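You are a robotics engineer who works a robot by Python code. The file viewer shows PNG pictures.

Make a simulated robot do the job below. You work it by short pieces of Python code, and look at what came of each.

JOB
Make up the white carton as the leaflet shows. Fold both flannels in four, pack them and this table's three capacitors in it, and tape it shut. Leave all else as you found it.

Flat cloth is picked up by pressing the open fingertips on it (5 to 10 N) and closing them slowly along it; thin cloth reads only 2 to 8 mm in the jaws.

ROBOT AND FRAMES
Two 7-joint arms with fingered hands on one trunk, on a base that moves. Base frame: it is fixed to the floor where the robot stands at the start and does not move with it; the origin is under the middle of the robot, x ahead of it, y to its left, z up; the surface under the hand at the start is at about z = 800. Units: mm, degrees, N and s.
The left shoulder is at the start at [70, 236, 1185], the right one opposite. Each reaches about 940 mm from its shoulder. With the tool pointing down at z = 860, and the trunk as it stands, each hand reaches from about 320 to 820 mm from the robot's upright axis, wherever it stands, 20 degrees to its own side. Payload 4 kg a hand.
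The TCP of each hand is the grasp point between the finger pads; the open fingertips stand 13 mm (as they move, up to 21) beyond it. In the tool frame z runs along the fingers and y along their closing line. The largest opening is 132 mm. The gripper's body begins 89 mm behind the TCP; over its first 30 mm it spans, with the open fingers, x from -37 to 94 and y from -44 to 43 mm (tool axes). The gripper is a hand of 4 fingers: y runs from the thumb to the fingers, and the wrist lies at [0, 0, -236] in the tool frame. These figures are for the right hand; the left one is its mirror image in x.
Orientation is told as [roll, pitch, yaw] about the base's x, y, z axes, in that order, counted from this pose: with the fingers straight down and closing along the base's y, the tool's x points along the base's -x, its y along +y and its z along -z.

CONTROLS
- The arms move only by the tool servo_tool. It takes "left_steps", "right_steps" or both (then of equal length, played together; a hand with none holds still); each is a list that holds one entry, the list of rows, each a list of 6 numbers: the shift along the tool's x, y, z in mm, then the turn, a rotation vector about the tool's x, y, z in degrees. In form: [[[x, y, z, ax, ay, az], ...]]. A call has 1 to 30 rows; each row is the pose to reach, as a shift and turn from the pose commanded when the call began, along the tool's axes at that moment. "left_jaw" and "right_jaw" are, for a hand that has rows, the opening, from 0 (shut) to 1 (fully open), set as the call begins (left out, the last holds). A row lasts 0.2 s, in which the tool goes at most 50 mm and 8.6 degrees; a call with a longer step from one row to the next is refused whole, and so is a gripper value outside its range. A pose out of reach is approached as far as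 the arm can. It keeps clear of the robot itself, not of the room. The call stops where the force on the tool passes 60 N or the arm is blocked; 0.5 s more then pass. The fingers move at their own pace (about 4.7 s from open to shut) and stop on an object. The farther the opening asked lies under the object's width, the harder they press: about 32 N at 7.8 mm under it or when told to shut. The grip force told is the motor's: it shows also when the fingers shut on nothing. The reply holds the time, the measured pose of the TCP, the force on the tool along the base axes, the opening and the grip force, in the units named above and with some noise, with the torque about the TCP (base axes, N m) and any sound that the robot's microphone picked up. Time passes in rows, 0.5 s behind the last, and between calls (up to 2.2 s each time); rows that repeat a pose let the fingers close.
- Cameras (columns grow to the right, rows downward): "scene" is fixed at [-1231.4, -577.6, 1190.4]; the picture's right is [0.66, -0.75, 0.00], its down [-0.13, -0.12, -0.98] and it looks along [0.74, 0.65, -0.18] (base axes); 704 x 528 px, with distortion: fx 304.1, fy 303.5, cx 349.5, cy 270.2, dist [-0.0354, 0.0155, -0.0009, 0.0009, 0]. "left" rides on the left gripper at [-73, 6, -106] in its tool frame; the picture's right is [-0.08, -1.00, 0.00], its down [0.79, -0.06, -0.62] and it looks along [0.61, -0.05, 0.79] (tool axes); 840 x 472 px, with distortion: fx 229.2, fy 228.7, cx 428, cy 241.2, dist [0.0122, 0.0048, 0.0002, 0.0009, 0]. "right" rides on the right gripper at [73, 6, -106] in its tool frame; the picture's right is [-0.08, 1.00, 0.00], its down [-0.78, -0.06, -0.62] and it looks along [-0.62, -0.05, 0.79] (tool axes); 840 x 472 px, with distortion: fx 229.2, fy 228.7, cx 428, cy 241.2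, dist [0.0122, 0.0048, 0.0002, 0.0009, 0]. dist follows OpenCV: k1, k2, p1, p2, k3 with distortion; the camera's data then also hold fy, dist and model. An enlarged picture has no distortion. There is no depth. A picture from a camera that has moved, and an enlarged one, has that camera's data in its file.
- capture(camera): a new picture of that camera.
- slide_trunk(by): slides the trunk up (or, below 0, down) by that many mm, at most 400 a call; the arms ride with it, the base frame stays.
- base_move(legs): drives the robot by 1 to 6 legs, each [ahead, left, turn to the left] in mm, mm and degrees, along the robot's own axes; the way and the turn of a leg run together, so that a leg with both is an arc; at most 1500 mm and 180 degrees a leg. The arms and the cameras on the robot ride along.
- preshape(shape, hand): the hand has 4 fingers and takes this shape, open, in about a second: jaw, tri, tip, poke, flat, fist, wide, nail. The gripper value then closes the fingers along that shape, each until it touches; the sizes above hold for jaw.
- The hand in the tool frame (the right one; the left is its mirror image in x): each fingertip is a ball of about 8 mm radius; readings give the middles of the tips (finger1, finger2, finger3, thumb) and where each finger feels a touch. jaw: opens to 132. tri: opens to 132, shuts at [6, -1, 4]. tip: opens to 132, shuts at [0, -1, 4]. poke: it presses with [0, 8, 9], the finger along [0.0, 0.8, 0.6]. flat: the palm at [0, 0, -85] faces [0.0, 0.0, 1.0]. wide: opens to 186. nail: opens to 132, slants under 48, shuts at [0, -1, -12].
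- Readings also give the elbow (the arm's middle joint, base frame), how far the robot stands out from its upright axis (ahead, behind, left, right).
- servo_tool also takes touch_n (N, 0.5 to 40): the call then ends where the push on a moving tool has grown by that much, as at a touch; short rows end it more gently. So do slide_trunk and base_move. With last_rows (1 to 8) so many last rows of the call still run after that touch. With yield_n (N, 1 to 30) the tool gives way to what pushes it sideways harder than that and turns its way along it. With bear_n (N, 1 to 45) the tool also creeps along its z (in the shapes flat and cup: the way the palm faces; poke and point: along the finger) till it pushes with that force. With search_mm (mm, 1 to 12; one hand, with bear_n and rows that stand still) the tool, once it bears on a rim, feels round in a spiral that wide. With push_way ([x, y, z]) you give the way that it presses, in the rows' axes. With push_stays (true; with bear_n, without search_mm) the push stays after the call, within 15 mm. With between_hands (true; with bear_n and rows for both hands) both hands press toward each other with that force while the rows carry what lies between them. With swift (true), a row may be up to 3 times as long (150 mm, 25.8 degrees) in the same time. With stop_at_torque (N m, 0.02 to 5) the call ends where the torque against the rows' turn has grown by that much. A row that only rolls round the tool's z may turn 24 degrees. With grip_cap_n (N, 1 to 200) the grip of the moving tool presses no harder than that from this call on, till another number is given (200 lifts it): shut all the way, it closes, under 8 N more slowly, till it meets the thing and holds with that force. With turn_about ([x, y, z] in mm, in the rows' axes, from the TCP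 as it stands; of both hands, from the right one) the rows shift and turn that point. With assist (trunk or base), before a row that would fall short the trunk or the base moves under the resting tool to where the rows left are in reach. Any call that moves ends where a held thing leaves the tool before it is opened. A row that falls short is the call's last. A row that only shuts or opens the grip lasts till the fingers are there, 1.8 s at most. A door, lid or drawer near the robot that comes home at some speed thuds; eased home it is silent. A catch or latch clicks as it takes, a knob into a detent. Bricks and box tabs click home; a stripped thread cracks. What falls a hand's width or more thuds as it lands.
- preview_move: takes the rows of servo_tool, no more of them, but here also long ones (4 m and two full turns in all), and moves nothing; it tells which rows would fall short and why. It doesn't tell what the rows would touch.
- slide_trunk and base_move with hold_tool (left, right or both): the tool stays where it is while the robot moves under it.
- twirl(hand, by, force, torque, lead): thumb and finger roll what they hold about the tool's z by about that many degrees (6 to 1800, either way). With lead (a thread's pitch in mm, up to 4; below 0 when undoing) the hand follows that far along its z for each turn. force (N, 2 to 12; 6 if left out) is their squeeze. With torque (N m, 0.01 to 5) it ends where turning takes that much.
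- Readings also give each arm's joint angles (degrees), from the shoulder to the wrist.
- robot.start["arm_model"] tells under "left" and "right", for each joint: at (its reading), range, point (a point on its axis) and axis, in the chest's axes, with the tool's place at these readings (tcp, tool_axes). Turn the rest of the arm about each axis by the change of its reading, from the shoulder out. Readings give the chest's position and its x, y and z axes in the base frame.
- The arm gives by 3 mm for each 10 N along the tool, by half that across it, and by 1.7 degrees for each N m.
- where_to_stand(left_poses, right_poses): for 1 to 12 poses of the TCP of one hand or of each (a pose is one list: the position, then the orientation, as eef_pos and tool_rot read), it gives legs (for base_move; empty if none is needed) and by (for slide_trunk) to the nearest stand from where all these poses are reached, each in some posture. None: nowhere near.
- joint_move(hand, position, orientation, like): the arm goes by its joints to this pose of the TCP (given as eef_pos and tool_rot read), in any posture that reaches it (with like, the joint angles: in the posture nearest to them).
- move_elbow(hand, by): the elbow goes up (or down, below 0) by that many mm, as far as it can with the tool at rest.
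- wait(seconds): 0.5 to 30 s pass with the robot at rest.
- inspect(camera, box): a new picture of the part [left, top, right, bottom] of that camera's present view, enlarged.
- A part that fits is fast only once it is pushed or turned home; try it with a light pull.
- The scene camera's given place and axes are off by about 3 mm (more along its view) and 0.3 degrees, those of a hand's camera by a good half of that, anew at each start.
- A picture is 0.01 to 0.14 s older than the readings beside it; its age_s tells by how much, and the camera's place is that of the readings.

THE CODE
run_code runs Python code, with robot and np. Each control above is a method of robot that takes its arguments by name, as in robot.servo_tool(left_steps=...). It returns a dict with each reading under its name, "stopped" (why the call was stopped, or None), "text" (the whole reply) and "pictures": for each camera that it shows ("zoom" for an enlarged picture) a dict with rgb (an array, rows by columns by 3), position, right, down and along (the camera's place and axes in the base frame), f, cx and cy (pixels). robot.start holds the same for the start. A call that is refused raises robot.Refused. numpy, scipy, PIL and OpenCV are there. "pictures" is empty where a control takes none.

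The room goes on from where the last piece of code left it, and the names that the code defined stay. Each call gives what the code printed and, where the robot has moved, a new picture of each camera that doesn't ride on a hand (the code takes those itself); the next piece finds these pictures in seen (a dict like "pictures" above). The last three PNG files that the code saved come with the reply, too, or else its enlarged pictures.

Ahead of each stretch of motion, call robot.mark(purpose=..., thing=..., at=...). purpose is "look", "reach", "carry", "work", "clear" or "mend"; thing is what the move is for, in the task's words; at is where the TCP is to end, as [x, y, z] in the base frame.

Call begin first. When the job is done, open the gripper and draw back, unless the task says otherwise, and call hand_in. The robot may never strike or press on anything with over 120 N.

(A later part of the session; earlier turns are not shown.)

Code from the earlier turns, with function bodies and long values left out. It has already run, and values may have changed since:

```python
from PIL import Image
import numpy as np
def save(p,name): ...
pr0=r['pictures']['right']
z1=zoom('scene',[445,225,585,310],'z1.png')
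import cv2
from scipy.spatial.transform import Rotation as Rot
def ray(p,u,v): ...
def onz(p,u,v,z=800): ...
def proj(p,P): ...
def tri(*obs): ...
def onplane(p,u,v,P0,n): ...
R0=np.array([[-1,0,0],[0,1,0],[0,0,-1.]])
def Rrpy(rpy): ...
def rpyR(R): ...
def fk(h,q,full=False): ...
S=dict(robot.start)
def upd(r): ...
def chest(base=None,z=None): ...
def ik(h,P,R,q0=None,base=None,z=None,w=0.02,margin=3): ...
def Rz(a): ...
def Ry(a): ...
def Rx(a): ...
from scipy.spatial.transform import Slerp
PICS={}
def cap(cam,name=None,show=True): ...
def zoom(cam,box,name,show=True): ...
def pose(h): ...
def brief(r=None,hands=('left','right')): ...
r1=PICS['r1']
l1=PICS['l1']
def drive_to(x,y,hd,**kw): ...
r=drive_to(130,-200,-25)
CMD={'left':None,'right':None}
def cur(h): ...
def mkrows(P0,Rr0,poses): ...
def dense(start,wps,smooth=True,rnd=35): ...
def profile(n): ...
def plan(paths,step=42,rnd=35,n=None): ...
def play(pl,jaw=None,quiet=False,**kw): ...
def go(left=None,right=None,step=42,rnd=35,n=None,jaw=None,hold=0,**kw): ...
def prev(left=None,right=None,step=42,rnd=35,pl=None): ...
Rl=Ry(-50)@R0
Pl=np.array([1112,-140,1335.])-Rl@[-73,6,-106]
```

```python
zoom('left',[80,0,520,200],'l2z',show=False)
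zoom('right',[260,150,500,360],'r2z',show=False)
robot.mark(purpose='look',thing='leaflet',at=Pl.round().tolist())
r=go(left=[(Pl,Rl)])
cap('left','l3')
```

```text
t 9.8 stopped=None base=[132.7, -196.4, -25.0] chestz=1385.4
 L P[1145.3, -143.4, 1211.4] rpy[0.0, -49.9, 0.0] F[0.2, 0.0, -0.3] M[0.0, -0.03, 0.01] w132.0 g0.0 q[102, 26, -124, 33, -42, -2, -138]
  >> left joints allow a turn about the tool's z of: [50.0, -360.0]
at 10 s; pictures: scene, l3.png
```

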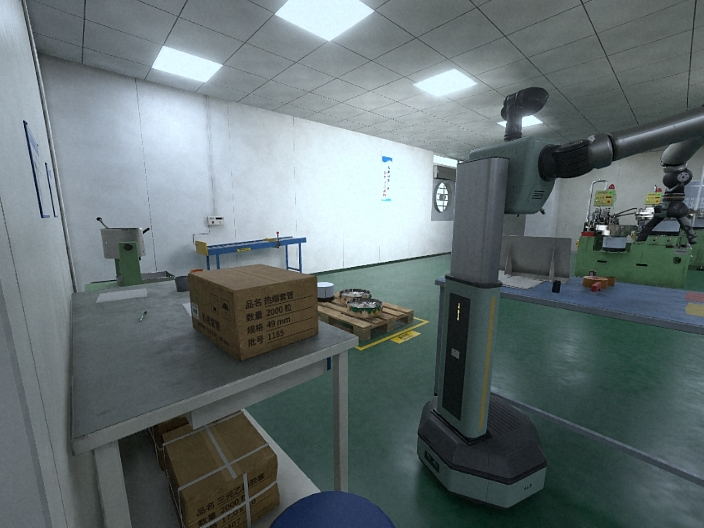

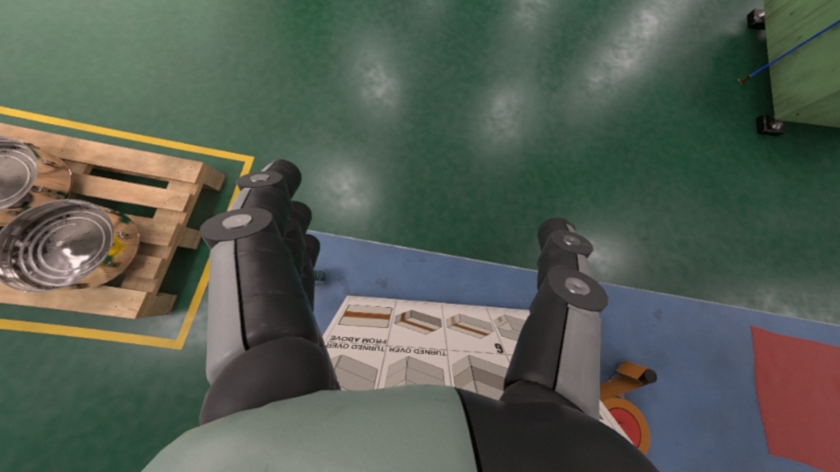

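```python
l3=PICS['l3']
zl=zoom('left',[310,280,530,404],'zl')
print(onz(l3,347,296,803),onz(l3,528,310,803))
print(onz(l3,320,277,830),onz(l3,752,326,800),onz(l3,768,455,800))
for tilt in (25,30,35):
  for cx in (1080,1100,1120):
    R=Ry(-tilt)@R0; cam=np.array([cx,-190,1320.]); P=cam-R@[-73,6,-106]
    q,e,er=ik('left',P,R,margin=1); print(tilt,cx,P,q,round(e,1),round(er,1))
```

```text
[1087.6    9.4  803. ] [1077.1 -400.9  803. ]
[1125.2   62.9  830. ] [1071.6 -923.   800. ] [ 822.6 -879.8  800. ]
25 1080 [1058.6 -196.  1193.1] [ 101.5   10.  -146.    16.8  -55.1   37.9 -129.6] 3.4 1.9
25 1100 [1078.6 -196.  1193.1] [ 100.5   10.7 -146.    15.7  -51.3   36.9 -128.4] 8.5 4.7
25 1120 [1098.6 -196.  1193.1] [  99.5   11.3 -146.    14.7  -47.5   35.9 -127.1] 14.2 7.5
30 1080 [1069.8 -196.  1191.7] [ 100.7    9.9 -146.    16.6  -52.5   34.5 -127.9] 0.2 0.1
30 1100 [1089.8 -196.  1191.7] [  99.3   10.3 -146.    14.7  -48.9   33.8 -127.1] 5.6 2.9
30 1120 [1109.8 -196.  1191.7] [  98.3   11.  -146.    13.8  -44.9   32.7 -126. ] 11.5 5.8
35 1080 [1081.  -196.  1191.3] [ 101.3   14.5 -130.    22.5  -55.2   16.2 -134.9] 0.0 0.0
35 1100 [1101.  -196.  1191.3] [  98.2   10.  -146.    13.9  -46.3   30.4 -125.9] 2.8 1.4
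35 1120 [1121.  -196.  1191.3] [  97.1   10.8 -146.    13.1  -42.3   29.2 -124.8] 9.1 4.3
at 10 s; pictures: zl.png
```

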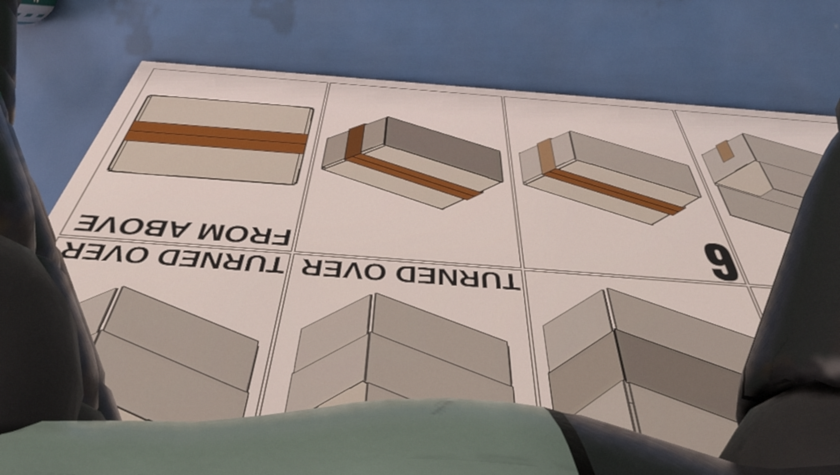

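```python
def campose(h,cam,R):
    off=np.array([-73,6,-106.]) if h=='left' else np.array([73,6,-106.])
    return np.array(cam,float)-R@off,R
def fakecam(h,P,R):
    s=-1 if h=='left' else 1
    ref=PICS['l1'] if h=='left' else PICS['r1']
    Rref=Rrpy([0.5,0.2,0.2]) if h=='left' else Rrpy([0,0.5,-0.3])
    d=dict(ref); d['position']=np.array(P)+R@[s*73,6,-106]
    for k in('right','down','along'): d[k]=R@Rref.T@ref[k]
    return d
brd=[[1087,9,803],[1077,-411,803],[990,12,1062],[980,-408,1062]]
for roll,cy in((6,-135),(-24,-165)):
    P,R=campose('left',[1100,cy,1335],Rx(roll)@Ry(-33)@R0)
    print(P,ik('left',P,R,margin=1),proj(fakecam('left',P,R),brd).tolist())
PA=campose('left',[1100,-135,1335],Rx(6)@Ry(-33)@R0)
prev(left=[PA])
```

```text
[1096.5 -127.5 1206.4] (array([ 100.5,   13.7, -146. ,   14.7,  -52.9,   30.1, -136. ]), np.float64(1.8997002581132976), np.float64(1.0225472966365017)) [[380.45096195075746, 223.4467423506511], [564.8593025780053, 240.06116275057173], [319.34485500981566, 301.6199422953507], [675.7012549521645, 342.6631501404006]]
[1096.5 -222.8 1219.9] (array([ 101.4,   21.9, -120.6,   22.8,  -44.6,   26.8, -127.9]), np.float64(0.016097235965901662), np.float64(0.00861198050413161)) [[197.28399965598, 213.4064647216], [420.7756115326518, 229.54441228349955], [20.036654114956946, 350.45649616619147], [483.6880856150051, 300.8850802154116]]
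left hand would fall short: row 3 (row 3: joint 3 at its end (1 is at the shoulder); short by 4.0 mm and 2.0 degrees; another posture of the arm reaches the last pose; with assist the robot looks for a place from which the rows are in reach)
left fingertips at the last pose, as now bent (base frame): [[1117.0, -52.0, 1223.0], [1098.0, -51.0, 1211.0], [1079.0, -49.0, 1198.0], [1098.0, -200.0, 1196.0]]
at 10 s; pictures: scene
```

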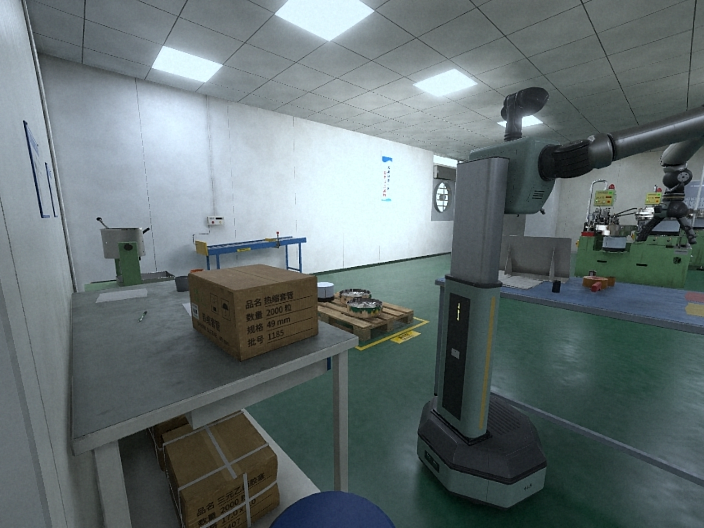

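```python
PA=campose('left',[1092,-135,1330],Rx(5)@Ry(-34)@R0)
robot.mark(purpose='look',thing='leaflet',at=PA[0].round().tolist())
r=go(left=[PA])
p=cap('left','l4')
zoom('left',[310,205,540,335],'l4z')
```

```text
t 11.6 stopped=None base=[132.7, -196.5, -25.0] chestz=1385.4
 L P[1088.8, -126.4, 1201.8] rpy[6.0, -33.7, -3.1] F[-0.2, 0.1, 0.0] M[-0.01, -0.04, -0.01] w132.0 g0.1 q[103, 20, -128, 23, -59, 14, -144]
  >> left joints allow a turn about the tool's z of: [40.0, -320.0]
at 12 s; pictures: scene, l4.png, l4z.png
```

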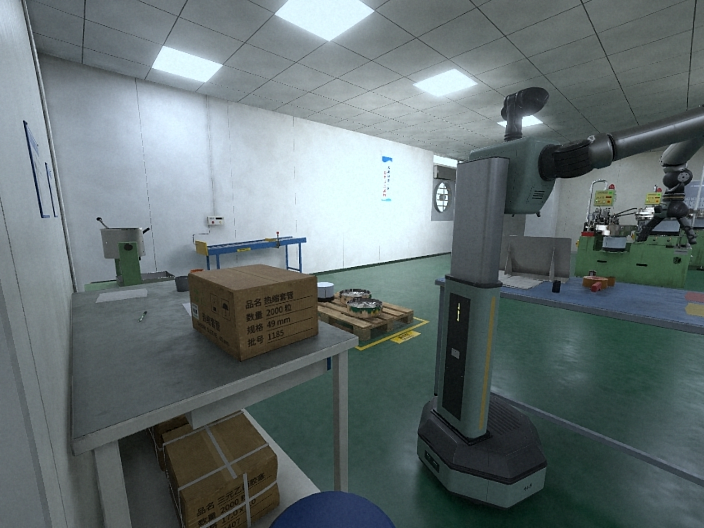

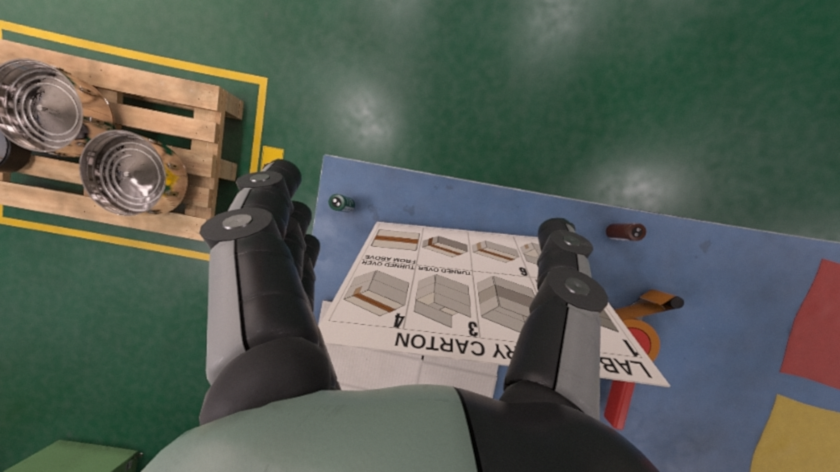

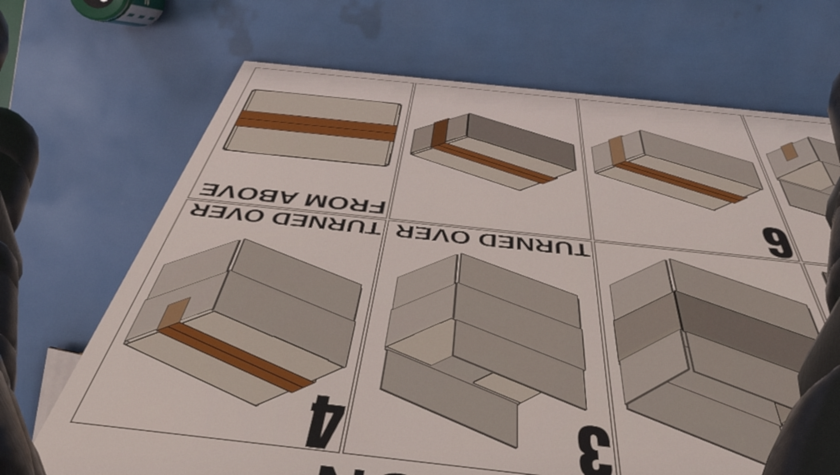

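```python
zoom('left',[300,170,380,230],'l4g',show=False)
zoom('left',[590,200,700,330],'l4b',show=False)
zoom('left',[310,260,450,390],'l4t',show=False)
PB=campose('left',[1090,-175,1330],Rx(-27)@Ry(-34)@R0)
robot.mark(purpose='look',thing='leaflet',at=PB[0].round().tolist())
r=go(left=[PB])
p=cap('left','l5')
zoom('left',[300,205,540,345],'l5z')
```

```text
t 14.0 stopped=None base=[132.7, -196.4, -25.0] chestz=1385.4
 L P[1087.8, -235.3, 1219.7] rpy[-31.7, -29.9, 16.9] F[-0.1, -0.3, 0.0] M[0.03, -0.01, 0.04] w132.0 g0.0 q[101, 30, -106, 36, -48, 13, -131]
  >> left joints allow a turn about the tool's z of: [70.0, -360.0]
at 14 s; pictures: scene, l5.png, l5z.png
```

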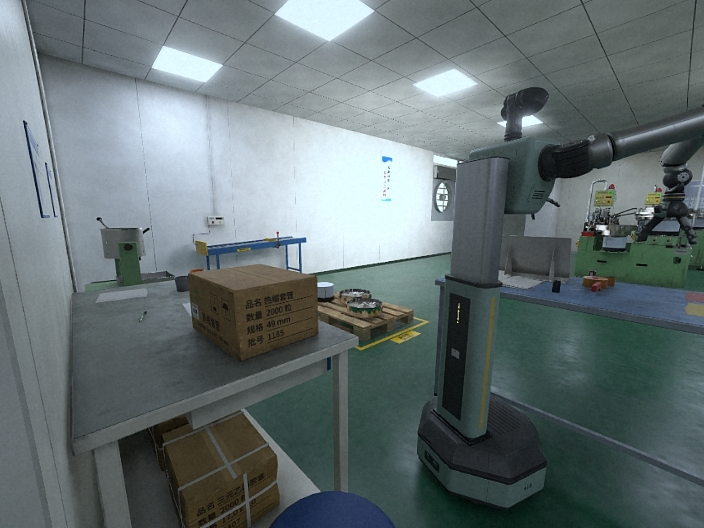

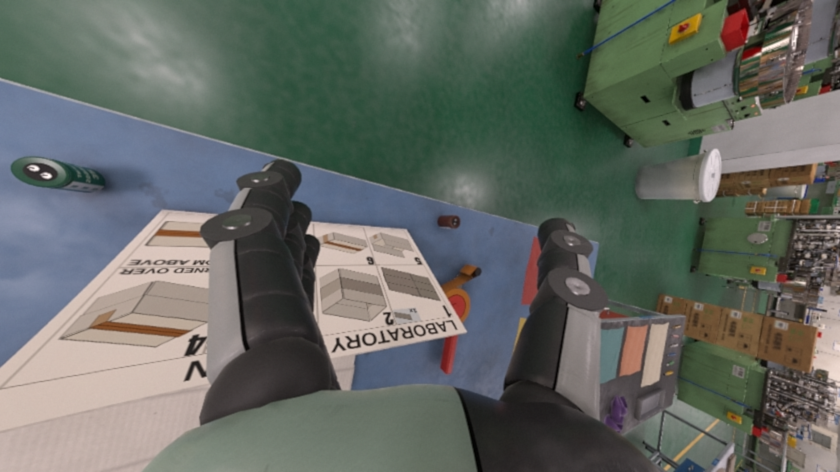

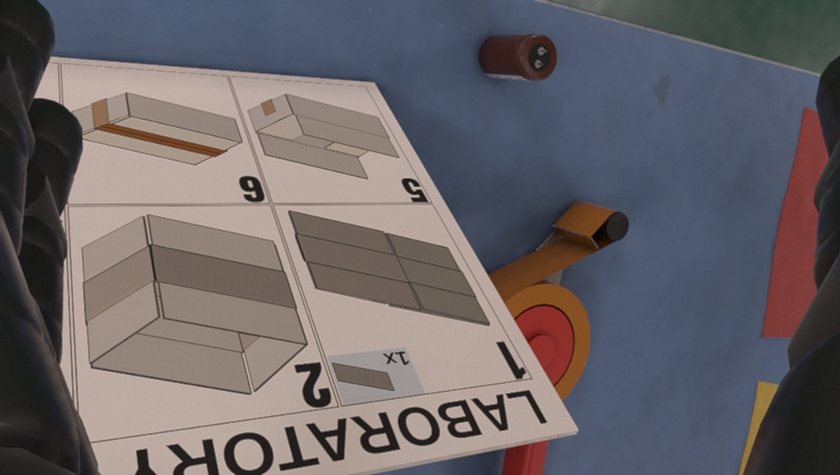

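```python
zoom('left',[315,225,465,345],'l5y',show=False)
zoom('left',[425,250,505,380],'l5d',show=False)
l4=PICS['l4']; l5=PICS['l5']
TR,e=tri((l4,669,386),(l5,467,332)); print('top corner',TR,e)
BL=onz(l4,376,222,803); BR=onz(l5,407,229,803); print(BL,BR,np.linalg.norm(BL-BR))
def rectify(p,O,U,V,w,h,s=2):
    uu,vv=np.meshgrid(np.arange(int(w*s))/s,np.arange(int(h*s))/s)
    P=O+uu.reshape(-1,1)*U+vv.reshape(-1,1)*V
    Pc=P-np.array(p['position']); z=Pc@p['along']; x=Pc@p['right']/z; y=Pc@p['down']/z
    if 'dist' in p:
        k1,k2,p1,p2,_=p['dist']; r2=x*x+y*y; f=1+k1*r2+k2*r2*r2
        x,y=x*f+2*p1*x*y+p2*(r2+2*x*x),y*f+p1*(r2+2*y*y)+2*p2*x*y
    mu=(x*p['f']+p['cx']); mv=(y*p.get('fy',p['f'])+p['cy']); mu[z<=0]=-1
    return cv2.remap(p['rgb'],mu.reshape(uu.shape).astype(np.float32),mv.reshape(uu.shape).astype(np.float32),cv2.INTER_CUBIC)
U=(BL-BR)/np.linalg.norm(BL-BR); V=BR-TR; V-=U*(V@U); Hh=np.linalg.norm(V); V/=Hh; print(Hh)
a=rectify(PICS['l5y'],TR,U,V,215,Hh,3); b=rectify(PICS['l4z'],TR+U*205,U,V,225,Hh,3)
Image.fromarray(np.hstack([a,b])).save('leaflet.png')
```

```text
top corner [ 923.7 -408.9 1061.2] [0.2, 0.2]
[1087.9   11.5  803. ] [1075.4 -412.7  803. ] 424.36634896242225
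299.55053479241786
at 14 s; pictures: leaflet.png
```

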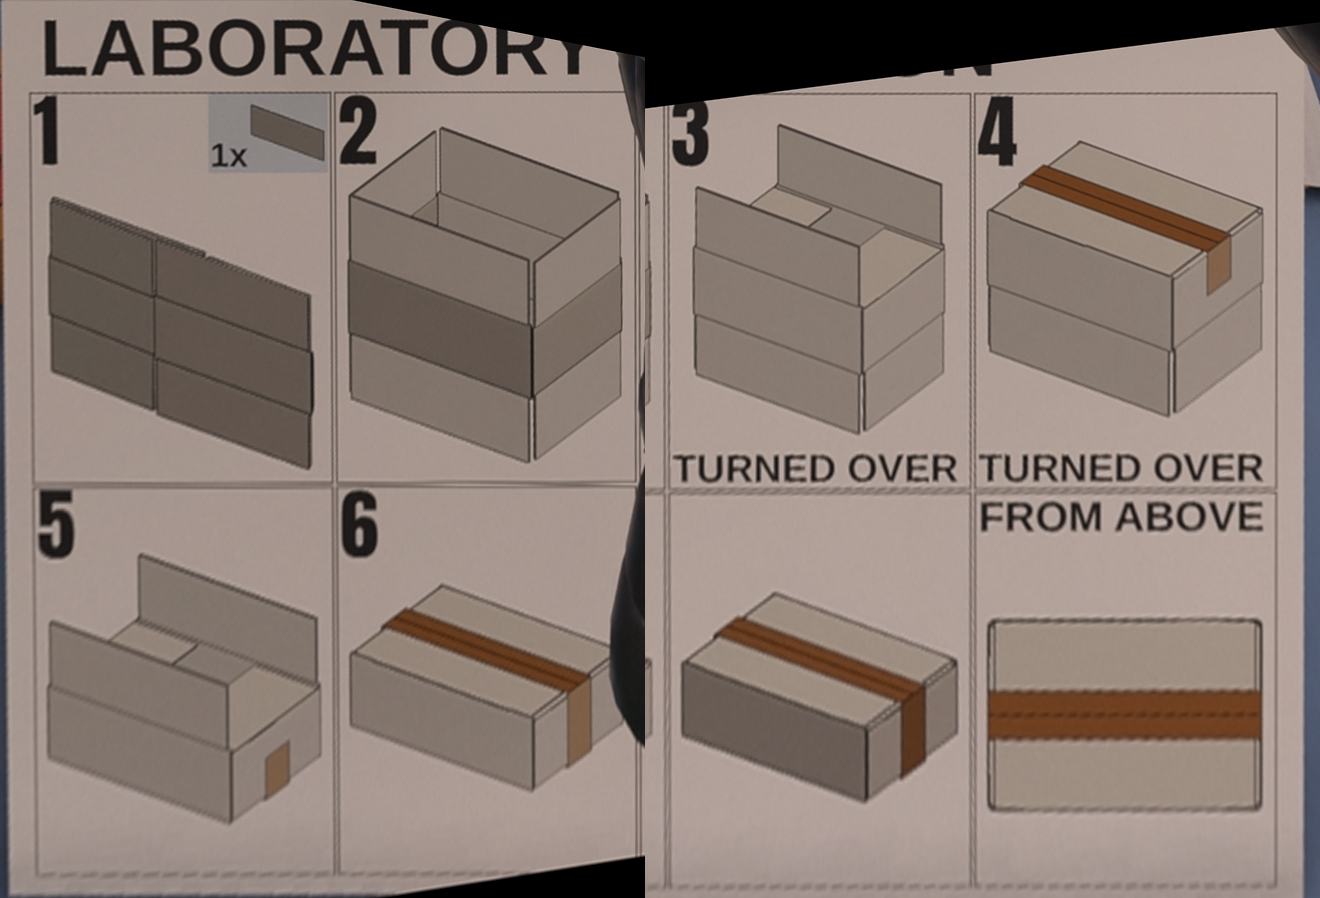

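```python
zoom('left',[440,255,490,300],'g1')
zoom('scene',[580,268,620,298],'g2',show=False)
a=PICS['l4b']['rgb']; b=PICS['l5d']['rgb']; c=PICS['g2']['rgb']
print(a.shape,b.shape,c.shape)
save(PICS['l4b'],'a.png'); save(PICS['g2'],'b.png')
```

```text
(475, 840, 3) (475, 840, 3) (525, 704, 3)
at 14 s; pictures: g1.png, a.png, b.png
```

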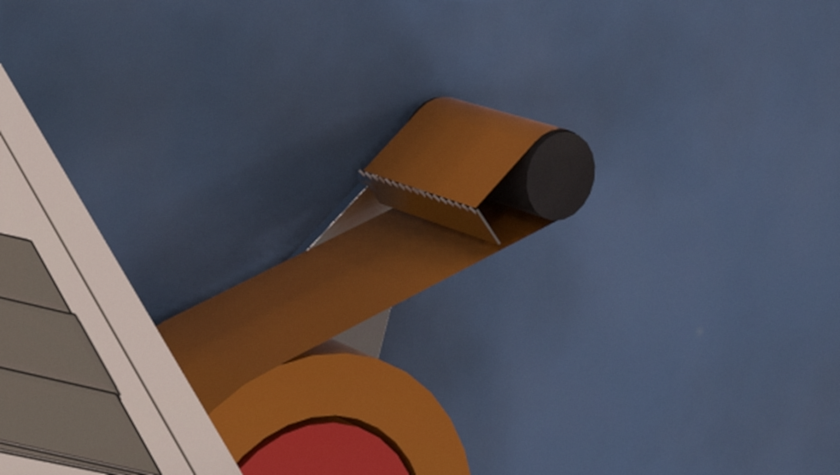

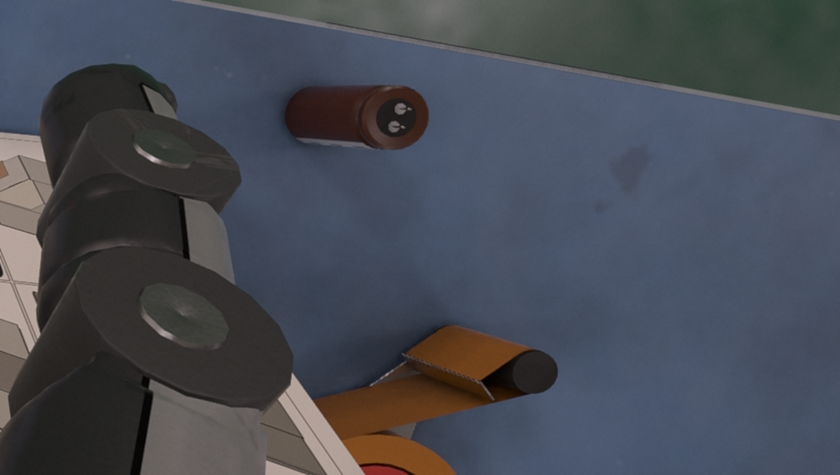

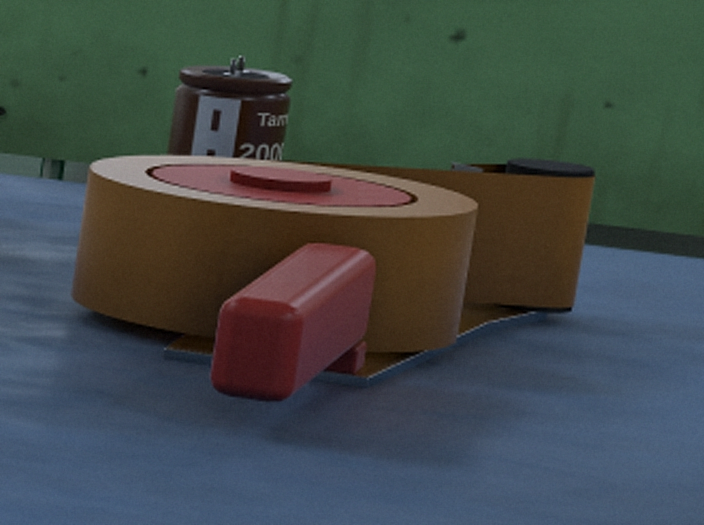

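```python
P_=PICS
def show(*names):
    for n in names: save(PICS[n],n+'.png')
roller,e=tri((P_['g1'],560,174),(P_['l4b'],535,371),(P_['zd'],342,364)); print('roller top',roller,e)
X,e=tri((P_['g1'],479,208),(P_['l4b'],483,381)); print('blade tip top',X,e, onz(P_['g1'],479,208,852),onz(P_['g1'],362,172,802))
print('blade root',onz(P_['g1'],499,243,852), 'roller',onz(P_['g1'],560,174,853),onz(P_['g1'],594,174,853),onz(P_['g1'],560,219,853))
print('roll centre',tri((P_['zd'],391,286),(P_['g2'],281,174)))
print('roll rim',[onz(P_['zd'],u,v,852) for u,v in[(320,272),(464,296),(385,236),(400,331),(391,283)]])
print('handle end',tri((P_['zd'],313,63),(P_['g2'],261,303)),'root',tri((P_['zd'],345,218),(P_['g2'],340,245)))
print('brown',tri((P_['l4b'],395,117),(P_['l5z'],538,57),(P_['zd'],482,447)))
print('green',tri((l4,336,202),(l5,40,171)))
print('black',tri((P_['r1'],398,169),(P_['r2'],761,50),(P_['l2'],488,87),(pr0,373,257)))
zoom('scene',[455,258,545,298],'sc')
show('l5d','l2z')
```

```text
roller top [ 967.7 -618.4  850.9] [1.1, 1.4, 0.6]
blade tip top [ 968.2 -563.3  882. ] [0.8, 0.8] [ 959.4 -589.6  852. ] [ 958.5 -589.6  802. ]
blade root [ 949.6 -597.4  852. ] roller [ 967.4 -615.8  853. ] [ 966.8 -628.   853. ] [ 955.1 -617.1  853. ]
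roll centre (array([ 860.3, -539.6,  861.3]), [0.6, 0.6])
roll rim [array([ 851.2, -595. ,  852. ]), array([ 887. , -492.3,  852. ]), array([ 817.9, -534.7,  852. ]), array([ 925.5, -554.4,  852. ]), array([ 867.6, -544.9,  852. ])]
handle end (array([ 677.8, -540.8,  845.9]), [1.8, 1.8]) root (array([ 800.9, -559.1,  848.4]), [0.8, 0.8])
brown (array([1102.4, -522.1,  855.6]), [1.3, 1.6, 0.4])
green (array([1124.5,   92.2,  836.4]), [0.8, 0.8])
black (array([ 609. , -389.5,  858.9]), [3.5, 2.1, 6.3, 3.5])
at 14 s; pictures: sc.png, l5d.png, l2z.png
```

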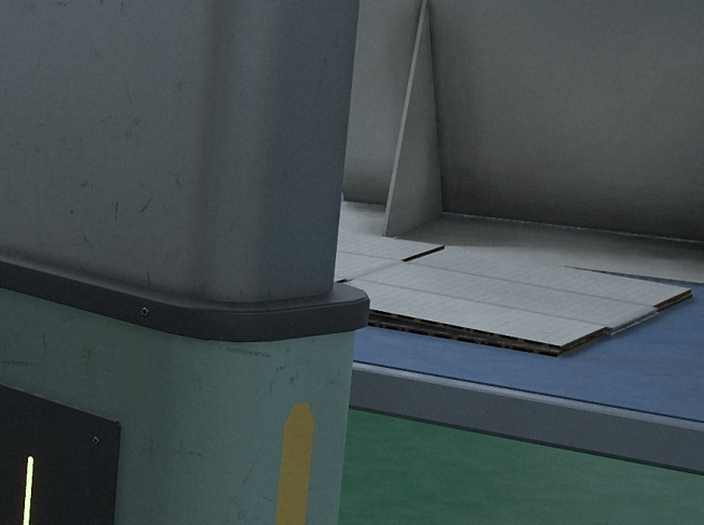

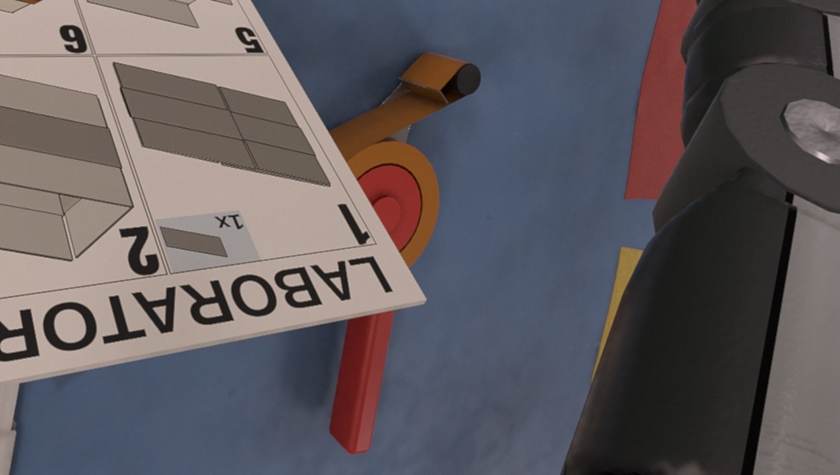

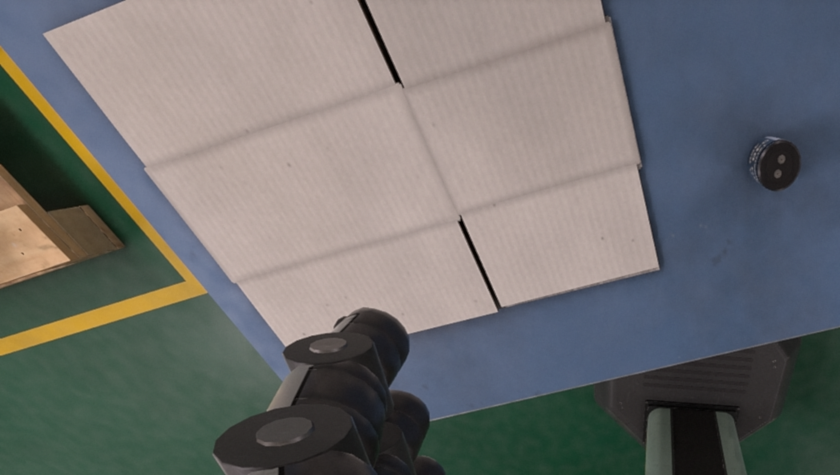

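```python
def crop(p,box,s,name):
    im=Image.fromarray(p['rgb']).crop(box); im=im.resize((im.width*s,im.height*s),Image.BICUBIC); im.save(name)
crop(z1,(20,270,440,390),3,'a.png')
# plane of the near edge
NR=np.array([557.5,-267,800]); NL=np.array([613,170.5,800]); es=(NL-NR)/np.linalg.norm(NL-NR); et=np.array([es[1],-es[0],0])
def st(P): d=np.array(P)-NR; return np.array([d@es,d@et,P[2]])
for u,v in [(408,368),(408,374),(246,334),(246,347),(38,303),(38,309),(150,321),(150,332)]:
    print((u,v),st(onplane(z1,u,v,NR,et)))
l2z=PICS['l2z']
for n,u,v,z in [('FL',44,33,812),('L far crease',146,168,812),('L near crease',236,283,812),('slot far',402,85,812),('slot near',460,215,812),('slot end',499,309,812),('NR',659,267,806),('R near',641,166,804),('R far',611,19,804)]:
    print(n,st(onz(l2z,u,v,z)))
zc=PICS['zc']
for n,u,v,z in [('NR',112,67,806),('NL',765,100,812),('slot',385,82,812),('R near',84,201,804),('R far',69,308,804),('FR',62,388,806),('L near',661,227,812),('fslot',247,399,812),('fslot',277,322,812)]:
    print(n,st(onz(zc,u,v,z)))
print(tri((zc,661,227),(l2z,236,283)),tri((zc,277,322),(l2z,402,85)),tri((zc,84,201),(l2z,641,166)),tri((zc,112,67),(l2z,659,267)))
```

```text
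(408, 368) [  1.   -0.  809.3]
(408, 374) [  0.3  -0.  802.8]
(246, 334) [171.7   0.  818.3]
(246, 347) [170.4  -0.  803.2]
(38, 303) [432.9  -0.  815.8]
(38, 309) [432.4  -0.  808. ]
(150, 321) [285.3   0.  815.6]
(150, 332) [284.3  -0.  802.2]
FL [440.5 284.3 812. ]
L far crease [442.9 193.  812. ]
L near crease [442.4  89.1 812. ]
slot far [180.6 191.4 812. ]
slot near [180.4  93.4 812. ]
slot end [183.4   1.7 812. ]
NR [  4.9   3.  806. ]
R near [  1.4  91.5 804. ]
R far [  0.2 190.3 804. ]
NR [ -0.8  -0.1 806. ]
NL [434.5  -0.5 812. ]
slot [177.5  -0.1 812. ]
R near [ -6.2  91.5 804. ]
R far [ -5.9 187.3 804. ]
FR [ -1.8 276.8 806. ]
L near [435.9  89.4 812. ]
fslot [176.6 277.5 812. ]
fslot [173.9 188.4 812. ]
(array([702.4, 160.6, 809.3]), [2.1, 2.1]) (array([ 772. , -111.2,  803.9]), [2.4, 2.4]) (array([ 648.7, -280.5,  800.2]), [3.6, 3.6]) (array([ 559. , -263.7,  794.9]), [2.3, 2.3])
at 14 s; pictures: a.png
```

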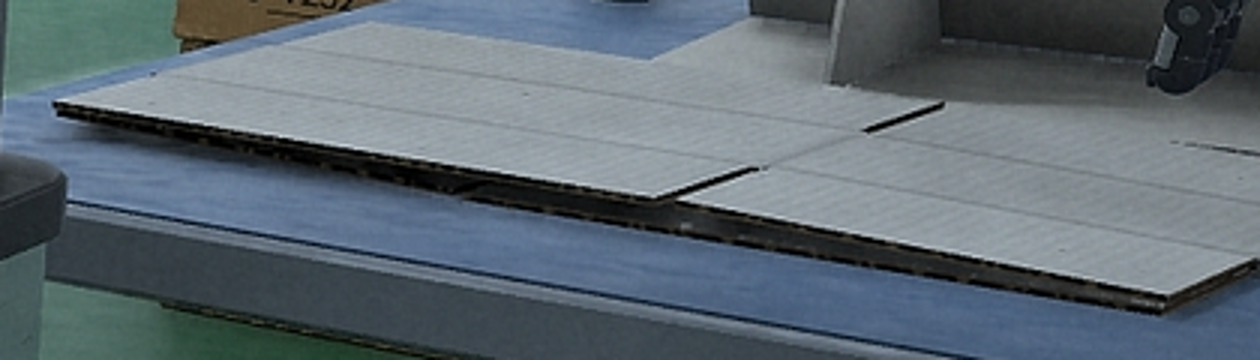

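```python
ZT=800.
RC=Rz(-7.25); et=RC[:,0]; es=RC[:,1]; ez=np.array([0,0,1.])
NR=np.array([557.5,-267,0])
def C(s,t,z): return NR+s*es+t*et+ez*(ZT+z)
def stz(P): d=np.array(P)-NR; return np.array([d@es,d@et,P[2]-ZT])
def RLo(beta): return RC@Rx(-(90-beta))@R0
def RRo(lean): return RC@Rx(lean)@Rz(180)@R0
B1=(104,-11,-7.25)
def track(h,poses,q0,base=None,z=None,every=1,verbose=True):
    q=np.array(q0,float); worst=0; Q=[]
    for i,(P,R) in enumerate(poses):
        q,e,er=ik(h,P,R,q0=q,base=base,z=z); worst=max(worst,e+er*3); Q.append(q)
        if verbose and (i%every==0 or i==len(poses)-1): print(h[0],i,np.round(P),np.round(q).astype(int),round(e,1),round(er,1))
    return worst,np.array(Q)
def rebase(P,R,bfrom,zfrom,bto,zto):
    # pose given with the robot at bfrom -> same arm pose with the robot at bto
    A=Rz(bto[2]-bfrom[2]); return A@(np.array(P)-[bfrom[0],bfrom[1],zfrom])+[bto[0],bto[1],zto],A@R
Bn=S['robot x, y, heading']; Zn=S['chest position'][2]
HL=(C(485,140,95),RLo(40)); HR=(C(-45,145,110),RRo(48))
hl=rebase(*HL,B1,1135,Bn,Zn); hr=rebase(*HR,B1,1135,Bn,Zn); print(hl[0],hr[0])
Pr,Rr_=cur('right')
for sg in (1,-1):
    mid=((Pr+hr[0])/2,Rz(-25)@Rx(20)@Rz(sg*90)@R0)
    pl=plan({'left':[hl],'right':[mid,hr]})
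    print(sg); track('right',pl['right'],S['right_joint angles'],every=5); prev(pl=pl)
track('left',pl['left'],S['left_joint angles'],every=5)
```

```text
[ 818.4 -198.1 1145.4] [ 599.  -680.5 1160.4]
1
r 0 [ 494. -743. 1098.] [ 116   47 -126   93  -72   17   41] 0.0 0.0
r 5 [ 513. -731. 1109.] [ 118   49 -127   95  -65   20   10] 0.0 0.0
r 10 [ 534. -719. 1122.] [ 120   48 -131   91  -58   29  -25] 0.0 0.0
r 15 [ 554. -707. 1134.] [ 121   48 -134   88  -50   37  -57] 0.0 0.0
r 20 [ 574. -695. 1146.] [ 120   51 -136   88  -36   42  -86] 0.0 0.0
r 25 [ 595. -683. 1158.] [ 117   48 -139   80  -22   56 -114] 0.0 0.0
r 27 [ 599. -681. 1160.] [ 115   47 -139   77  -19   59 -119] 0.0 0.0
right hand would fall short: row 28 (row 28: joint 3, 5 at its end (1 is at the shoulder); short by 2.0 mm and 139.0 degrees; another posture of the arm reaches the last pose; with assist the robot looks for a place from which the rows are in reach)
left fingertips at the last pose, as now bent (base frame): [[857.0, -166.0, 1086.0], [836.0, -156.0, 1086.0], [815.0, -146.0, 1086.0], [795.0, -242.0, 1202.0]]
right fingertips at the last pose, as now bent (base frame): [[599.0, -731.0, 1103.0], [578.0, -722.0, 1103.0], [557.0, -712.0, 1103.0], [620.0, -632.0, 1215.0]]
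-1
r 0 [ 494. -743. 1098.] [ 115   46 -125   92  -73   17   46] 0.0 0.0
r 5 [ 513. -731. 1109.] [ 111   45 -120   83  -76   25   72] 0.0 0.0
r 10 [ 534. -719. 1122.] [ 107   47 -112   80  -76   28  104] 0.0 0.0
r 15 [ 554. -707. 1134.] [ 103   46 -106   74  -77   33  134] 0.0 0.0
r 20 [ 574. -695. 1146.] [  99   42 -102   61  -81   44  158] 0.0 0.0
r 25 [ 595. -683. 1158.] [  99   23 -138   32  -81   91  169] 13.9 8.7
r 27 [ 599. -681. 1160.] [  97   20 -144   27  -81  102  169] 16.4 11.6
right hand would fall short: row 25, 26, 27, 28 (row 25: joint 5, 7 at its end (1 is at the shoulder); short by 7.0 mm and 9.0 degrees; another posture of the arm reaches the last pose; with assist the robot looks for a place from which the rows are in reach)
left fingertips at the last pose, as now bent (base frame): [[857.0, -166.0, 1086.0], [836.0, -156.0, 1086.0], [815.0, -146.0, 1086.0], [795.0, -242.0, 1202.0]]
right fingertips at the last pose, as now bent (base frame): [[599.0, -731.0, 1103.0], [578.0, -722.0, 1103.0], [557.0, -712.0, 1103.0], [620.0, -632.0, 1215.0]]
l 0 [1085. -238. 1217.] [ 100   28 -107   33  -47   15 -131] 0.0 0.0
l 5 [1036. -231. 1204.] [ 101   37 -104   46  -50   20 -134] 0.0 0.0
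l 10 [ 985. -223. 1190.] [ 101   43 -103   53  -53   28 -138] 0.0 0.0
l 15 [ 933. -215. 1176.] [ 100   47 -103   57  -56   37 -143] 0.0 0.0
l 20 [ 881. -208. 1162.] [  99   49 -105   60  -59   47 -148] 0.0 0.0
l 25 [ 830. -200. 1148.] [  98   50 -109   61  -62   57 -155] 0.0 0.0
l 27 [ 818. -198. 1145.] [  98   50 -110   62  -62   59 -157] 0.0 0.0
at 14 s; pictures: scene
```

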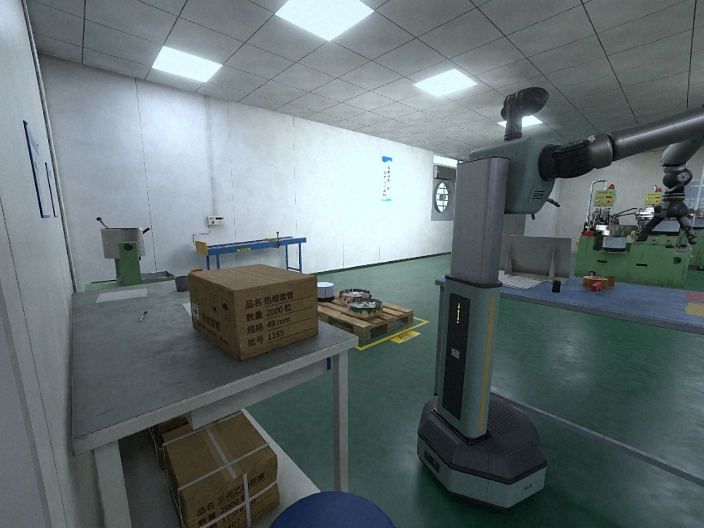

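```python
def mkrows(P0,Rr0,poses):
    out=[]; last=np.zeros(3)
    for P,R in poses:
        v=np.degrees(Rot.from_matrix(Rr0.T@R).as_rotvec()); n=np.linalg.norm(v)
        if n>1e-6:
            v2=v*(n-360)/n
            if np.linalg.norm(v2-last)<np.linalg.norm(v-last): v=v2
        last=v
        out.append([float(x) for x in np.r_[Rr0.T@(np.array(P)-P0),v]])
    return out
mid=((Pr+hr[0])/2,Rz(-25)@Rx(20)@Rz(90)@R0)
pl=plan({'left':[hl],'right':[mid,hr]},step=46); print(len(pl['left'])); prev(pl=pl)
# the rest of the opening and the stand-up, in my model
qL=track('left',pl['left'],S['left_joint angles'],verbose=False)[1][-1]
qR=track('right',pl['right'],S['right_joint angles'],verbose=False)[1][-1]
arc=[(C(260+180*np.cos(np.radians(a))+8,140,3+180*np.sin(np.radians(a))+4),RLo(40+a*15/110)) for a in range(0,111,10)]
w,Q=track('left',[HL]+arc,qL,base=B1,z=1135,every=3)
w,Q2=track('right',[HR,(C(-8,140,17),RRo(48))],qR,base=B1,z=1135)
```

```text
26
every row is in reach
left fingertips at the last pose, as now bent (base frame): [[857.0, -166.0, 1086.0], [836.0, -156.0, 1086.0], [815.0, -146.0, 1086.0], [795.0, -242.0, 1202.0]]
right fingertips at the last pose, as now bent (base frame): [[599.0, -731.0, 1103.0], [578.0, -722.0, 1103.0], [557.0, -712.0, 1103.0], [620.0, -632.0, 1215.0]]
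l 0 [758. 196. 895.] [  98   50 -110   62  -62   59 -156] 0.0 0.0
l 3 [752. 149. 869.] [  93   49 -103   69  -58   49 -149] 0.0 0.0
l 6 [745.  96. 945.] [ 100   47  -99   77  -64   43 -139] 0.0 0.0
l 9 [734.  12. 984.] [ 103   38  -95   79  -65   37 -127] 0.0 0.0
l 12 [722. -80. 976.] [ 103   27  -94   77  -64   31 -119] 0.0 0.0
r 0 [ 696. -330.  910.] [ 115   47 -140   77  -19   60 -120] 0.0 0.0
r 1 [ 695. -293.  817.] [ 103   44 -137   76  -13   52 -120] 0.0 0.0
at 14 s; pictures: scene
```

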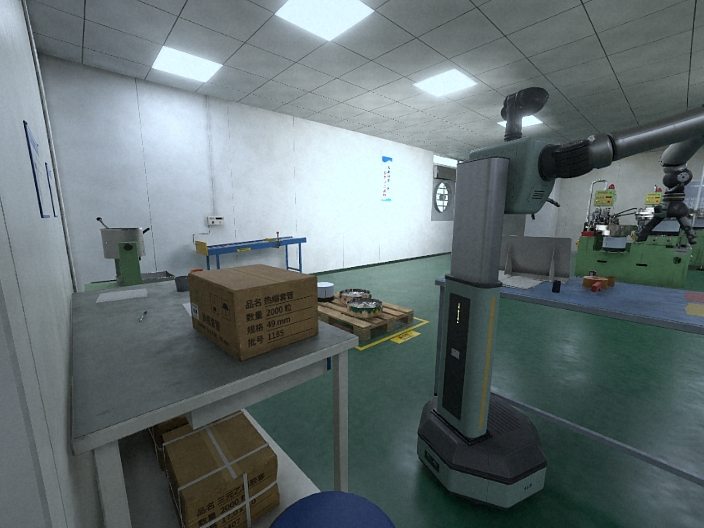

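```python
robot.mark(purpose='reach',thing='white carton',at=HL[0].round().tolist())
r=play(pl,jaw={'left':0,'right':0})
print(S['left_fingertips'],S['right_fingertips'])
r=drive_to(*B1); CMD['left']=CMD['right']=None; brief(r)
cap('left','l6'); cap('right','r6')
```

```text
t 20.4 stopped=None base=[132.7, -196.4, -25.0] chestz=1386.1
 L P[817.6, -195.5, 1146.6] rpy[-50.2, -0.1, -25.0] F[-0.4, -0.1, -0.1] M[-0.01, -0.03, 0.05] w0.0 g2.6 q[98, 51, -109, 63, -62, 59, -156]
 R P[597.3, -680.2, 1161.3] rpy[-48.0, -0.2, 154.9] F[-0.3, 0.6, 0.0] M[-0.07, -0.02, -0.08] w0.0 g2.7 q[111, 49, -128, 77, -34, 57, -129]
  >> left joints allow a turn about the tool's z of: [50.0, -340.0] | right joints allow a turn about the tool's z of: [330.0, -60.0]
[[-23.1, 2.3, 5.1], [0.1, 6.7, 6.4], [23.4, 1.6, 4.2], [0.3, -8.0, 2.6]] [[22.0, 1.4, 3.8], [0.2, 5.6, 5.8], [-22.6, 1.5, 4.2], [-0.7, -9.4, 3.2]]
t 22.6 stopped=None base=[103.0, -15.6, -7.2] chestz=1386.2
 L P[754.2, 199.9, 1146.4] rpy[-50.3, -0.1, -7.2] F[-0.5, 0.0, -0.3] M[-0.04, -0.04, 0.07] w0.0 g2.9 q[98, 51, -109, 63, -62, 59, -156]
 R P[692.5, -329.2, 1162.2] rpy[-47.9, -0.1, 172.7] F[-0.2, 0.8, 0.1] M[-0.12, -0.05, -0.03] w0.0 g3.6 q[111, 49, -128, 77, -34, 57, -129]
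at 23 s; pictures: scene, l6.png, r6.png
```

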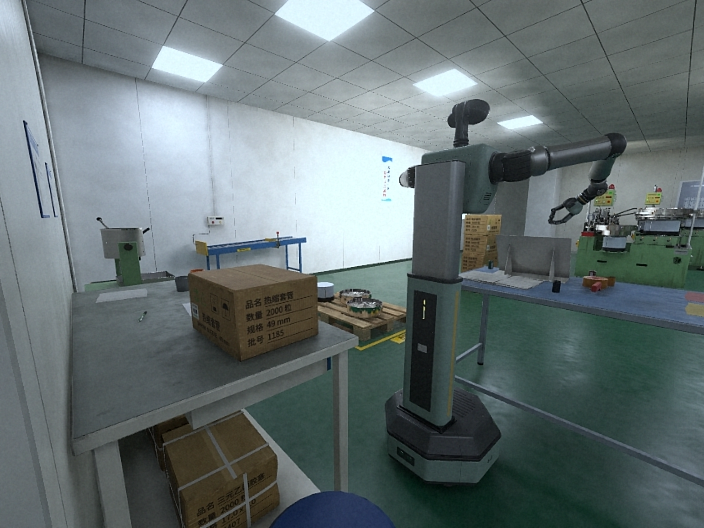

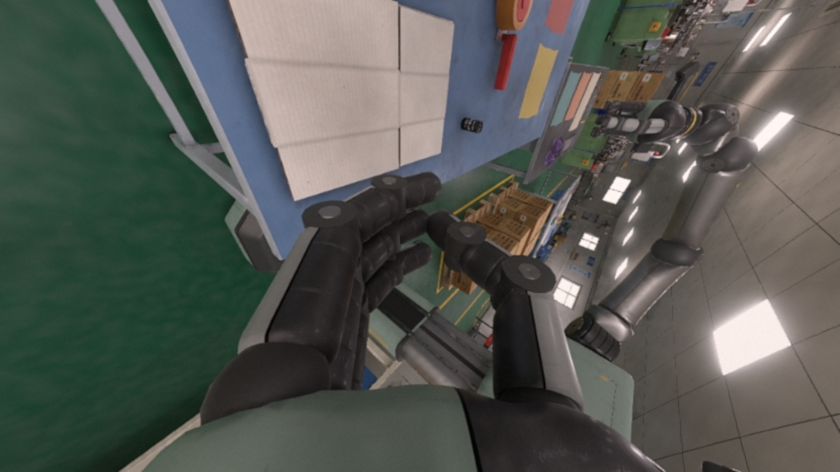

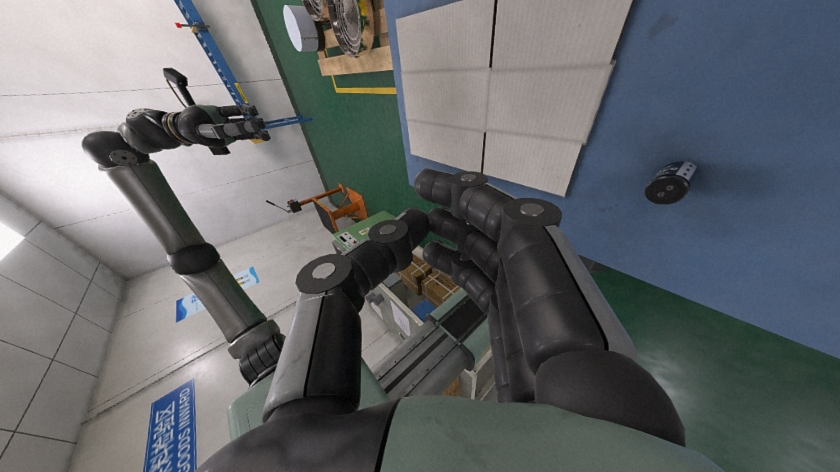

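```python
zoom('scene',[535,170,625,240],'sh')
zoom('left',[585,85,745,175],'lh')
zoom('right',[110,60,290,180],'rh')
def tool_on_x(p,h,u,v,x):
    P,R=pose(h); X=onplane(p,u,v,P+R@[x,0,0],R[:,0]); return R.T@(X-P)
r6=PICS['r6']
for n,u,v,x in [('DIP',471,178,32),('PIP',531,210,34),('tip',428,184,23),('tDIP',388,229,10),('tPIP',323,270,12),('ttip',414,224,0),('back',603,345,23),('back2',560,232,23),('tback',296,275,12)]:
    print(n,tool_on_x(r6,'right',u,v,x))
print(S['right_fingertips'])
```

```text
DIP [ 32.   20.4 -14. ]
PIP [ 34.   33.8 -46. ]
tip [23.   1.4  3.5]
tDIP [ 10.  -19.1 -16. ]
tPIP [ 12.  -40.3 -44.1]
ttip [-0.  -8.4  2. ]
back [ 23.   37.5 -82.7]
back2 [ 23.   46.4 -43.7]
tback [ 12.  -50.1 -46. ]
[[22.0, 1.4, 3.8], [0.2, 5.6, 5.8], [-22.6, 1.5, 4.2], [-0.2, -8.9, 4.5]]
at 23 s; pictures: sh.png, lh.png, rh.png
```

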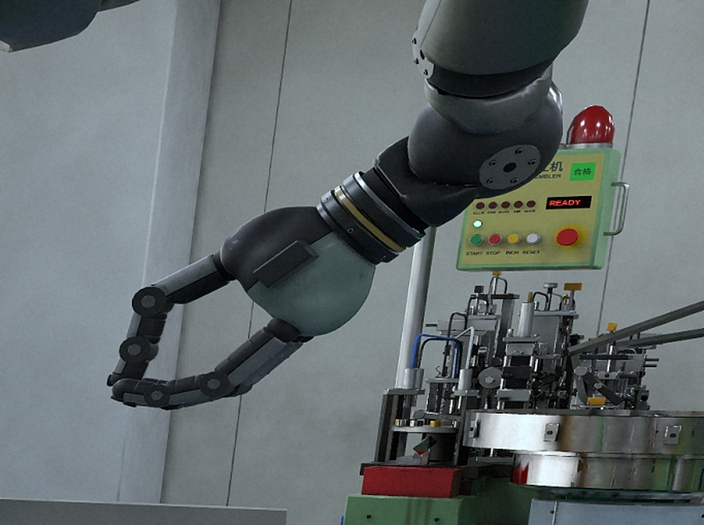

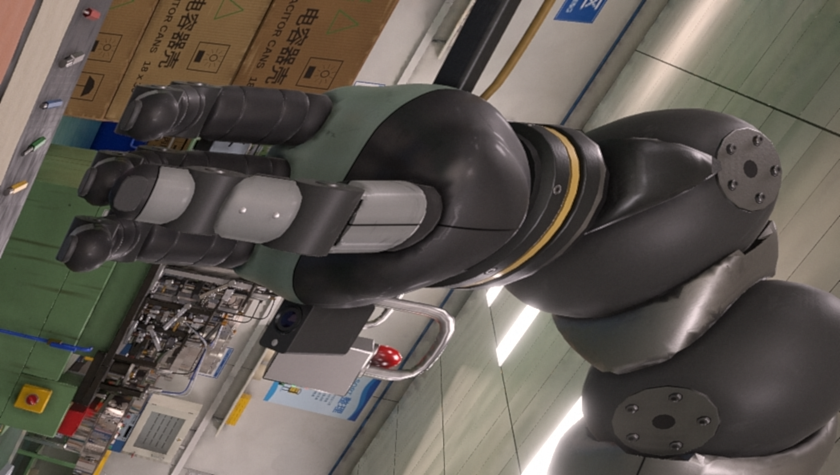

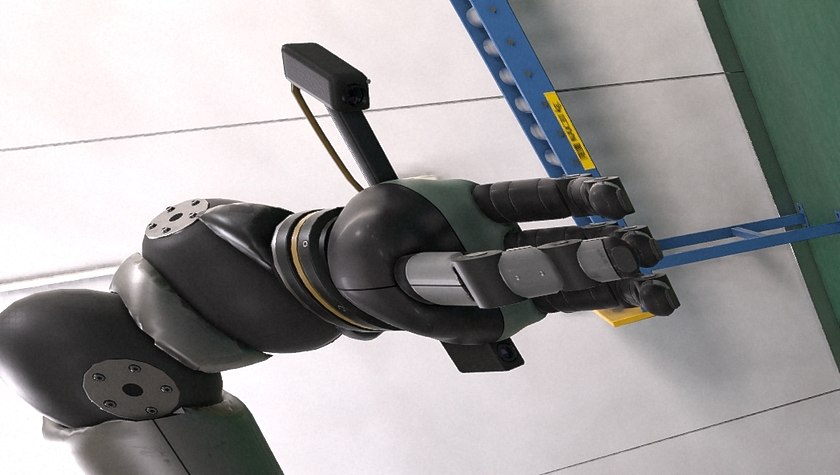

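```python
robot.mark(purpose='reach',thing='white carton',at=HL[0].round().tolist())
r=upd(robot.slide_trunk(by=-255)); CMD['left']=CMD['right']=None; brief(r)
cap('left','l7'); cap('right','r7')
```

```text
t 26.2 stopped=None base=[103.1, -15.9, -7.2] chestz=1130.7
 L P[754.5, 197.8, 892.7] rpy[-50.2, -0.1, -7.2] F[-0.3, 0.3, 0.0] M[-0.05, -0.03, 0.05] w0.0 g3.0 q[99, 51, -110, 63, -62, 59, -156]
 R P[692.3, -331.0, 906.9] rpy[-48.0, -0.2, 172.6] F[-0.4, 0.5, 0.1] M[-0.07, -0.04, -0.06] w0.0 g3.0 q[111, 49, -128, 77, -34, 57, -129]
at 26 s; pictures: scene, l7.png, r7.png
```

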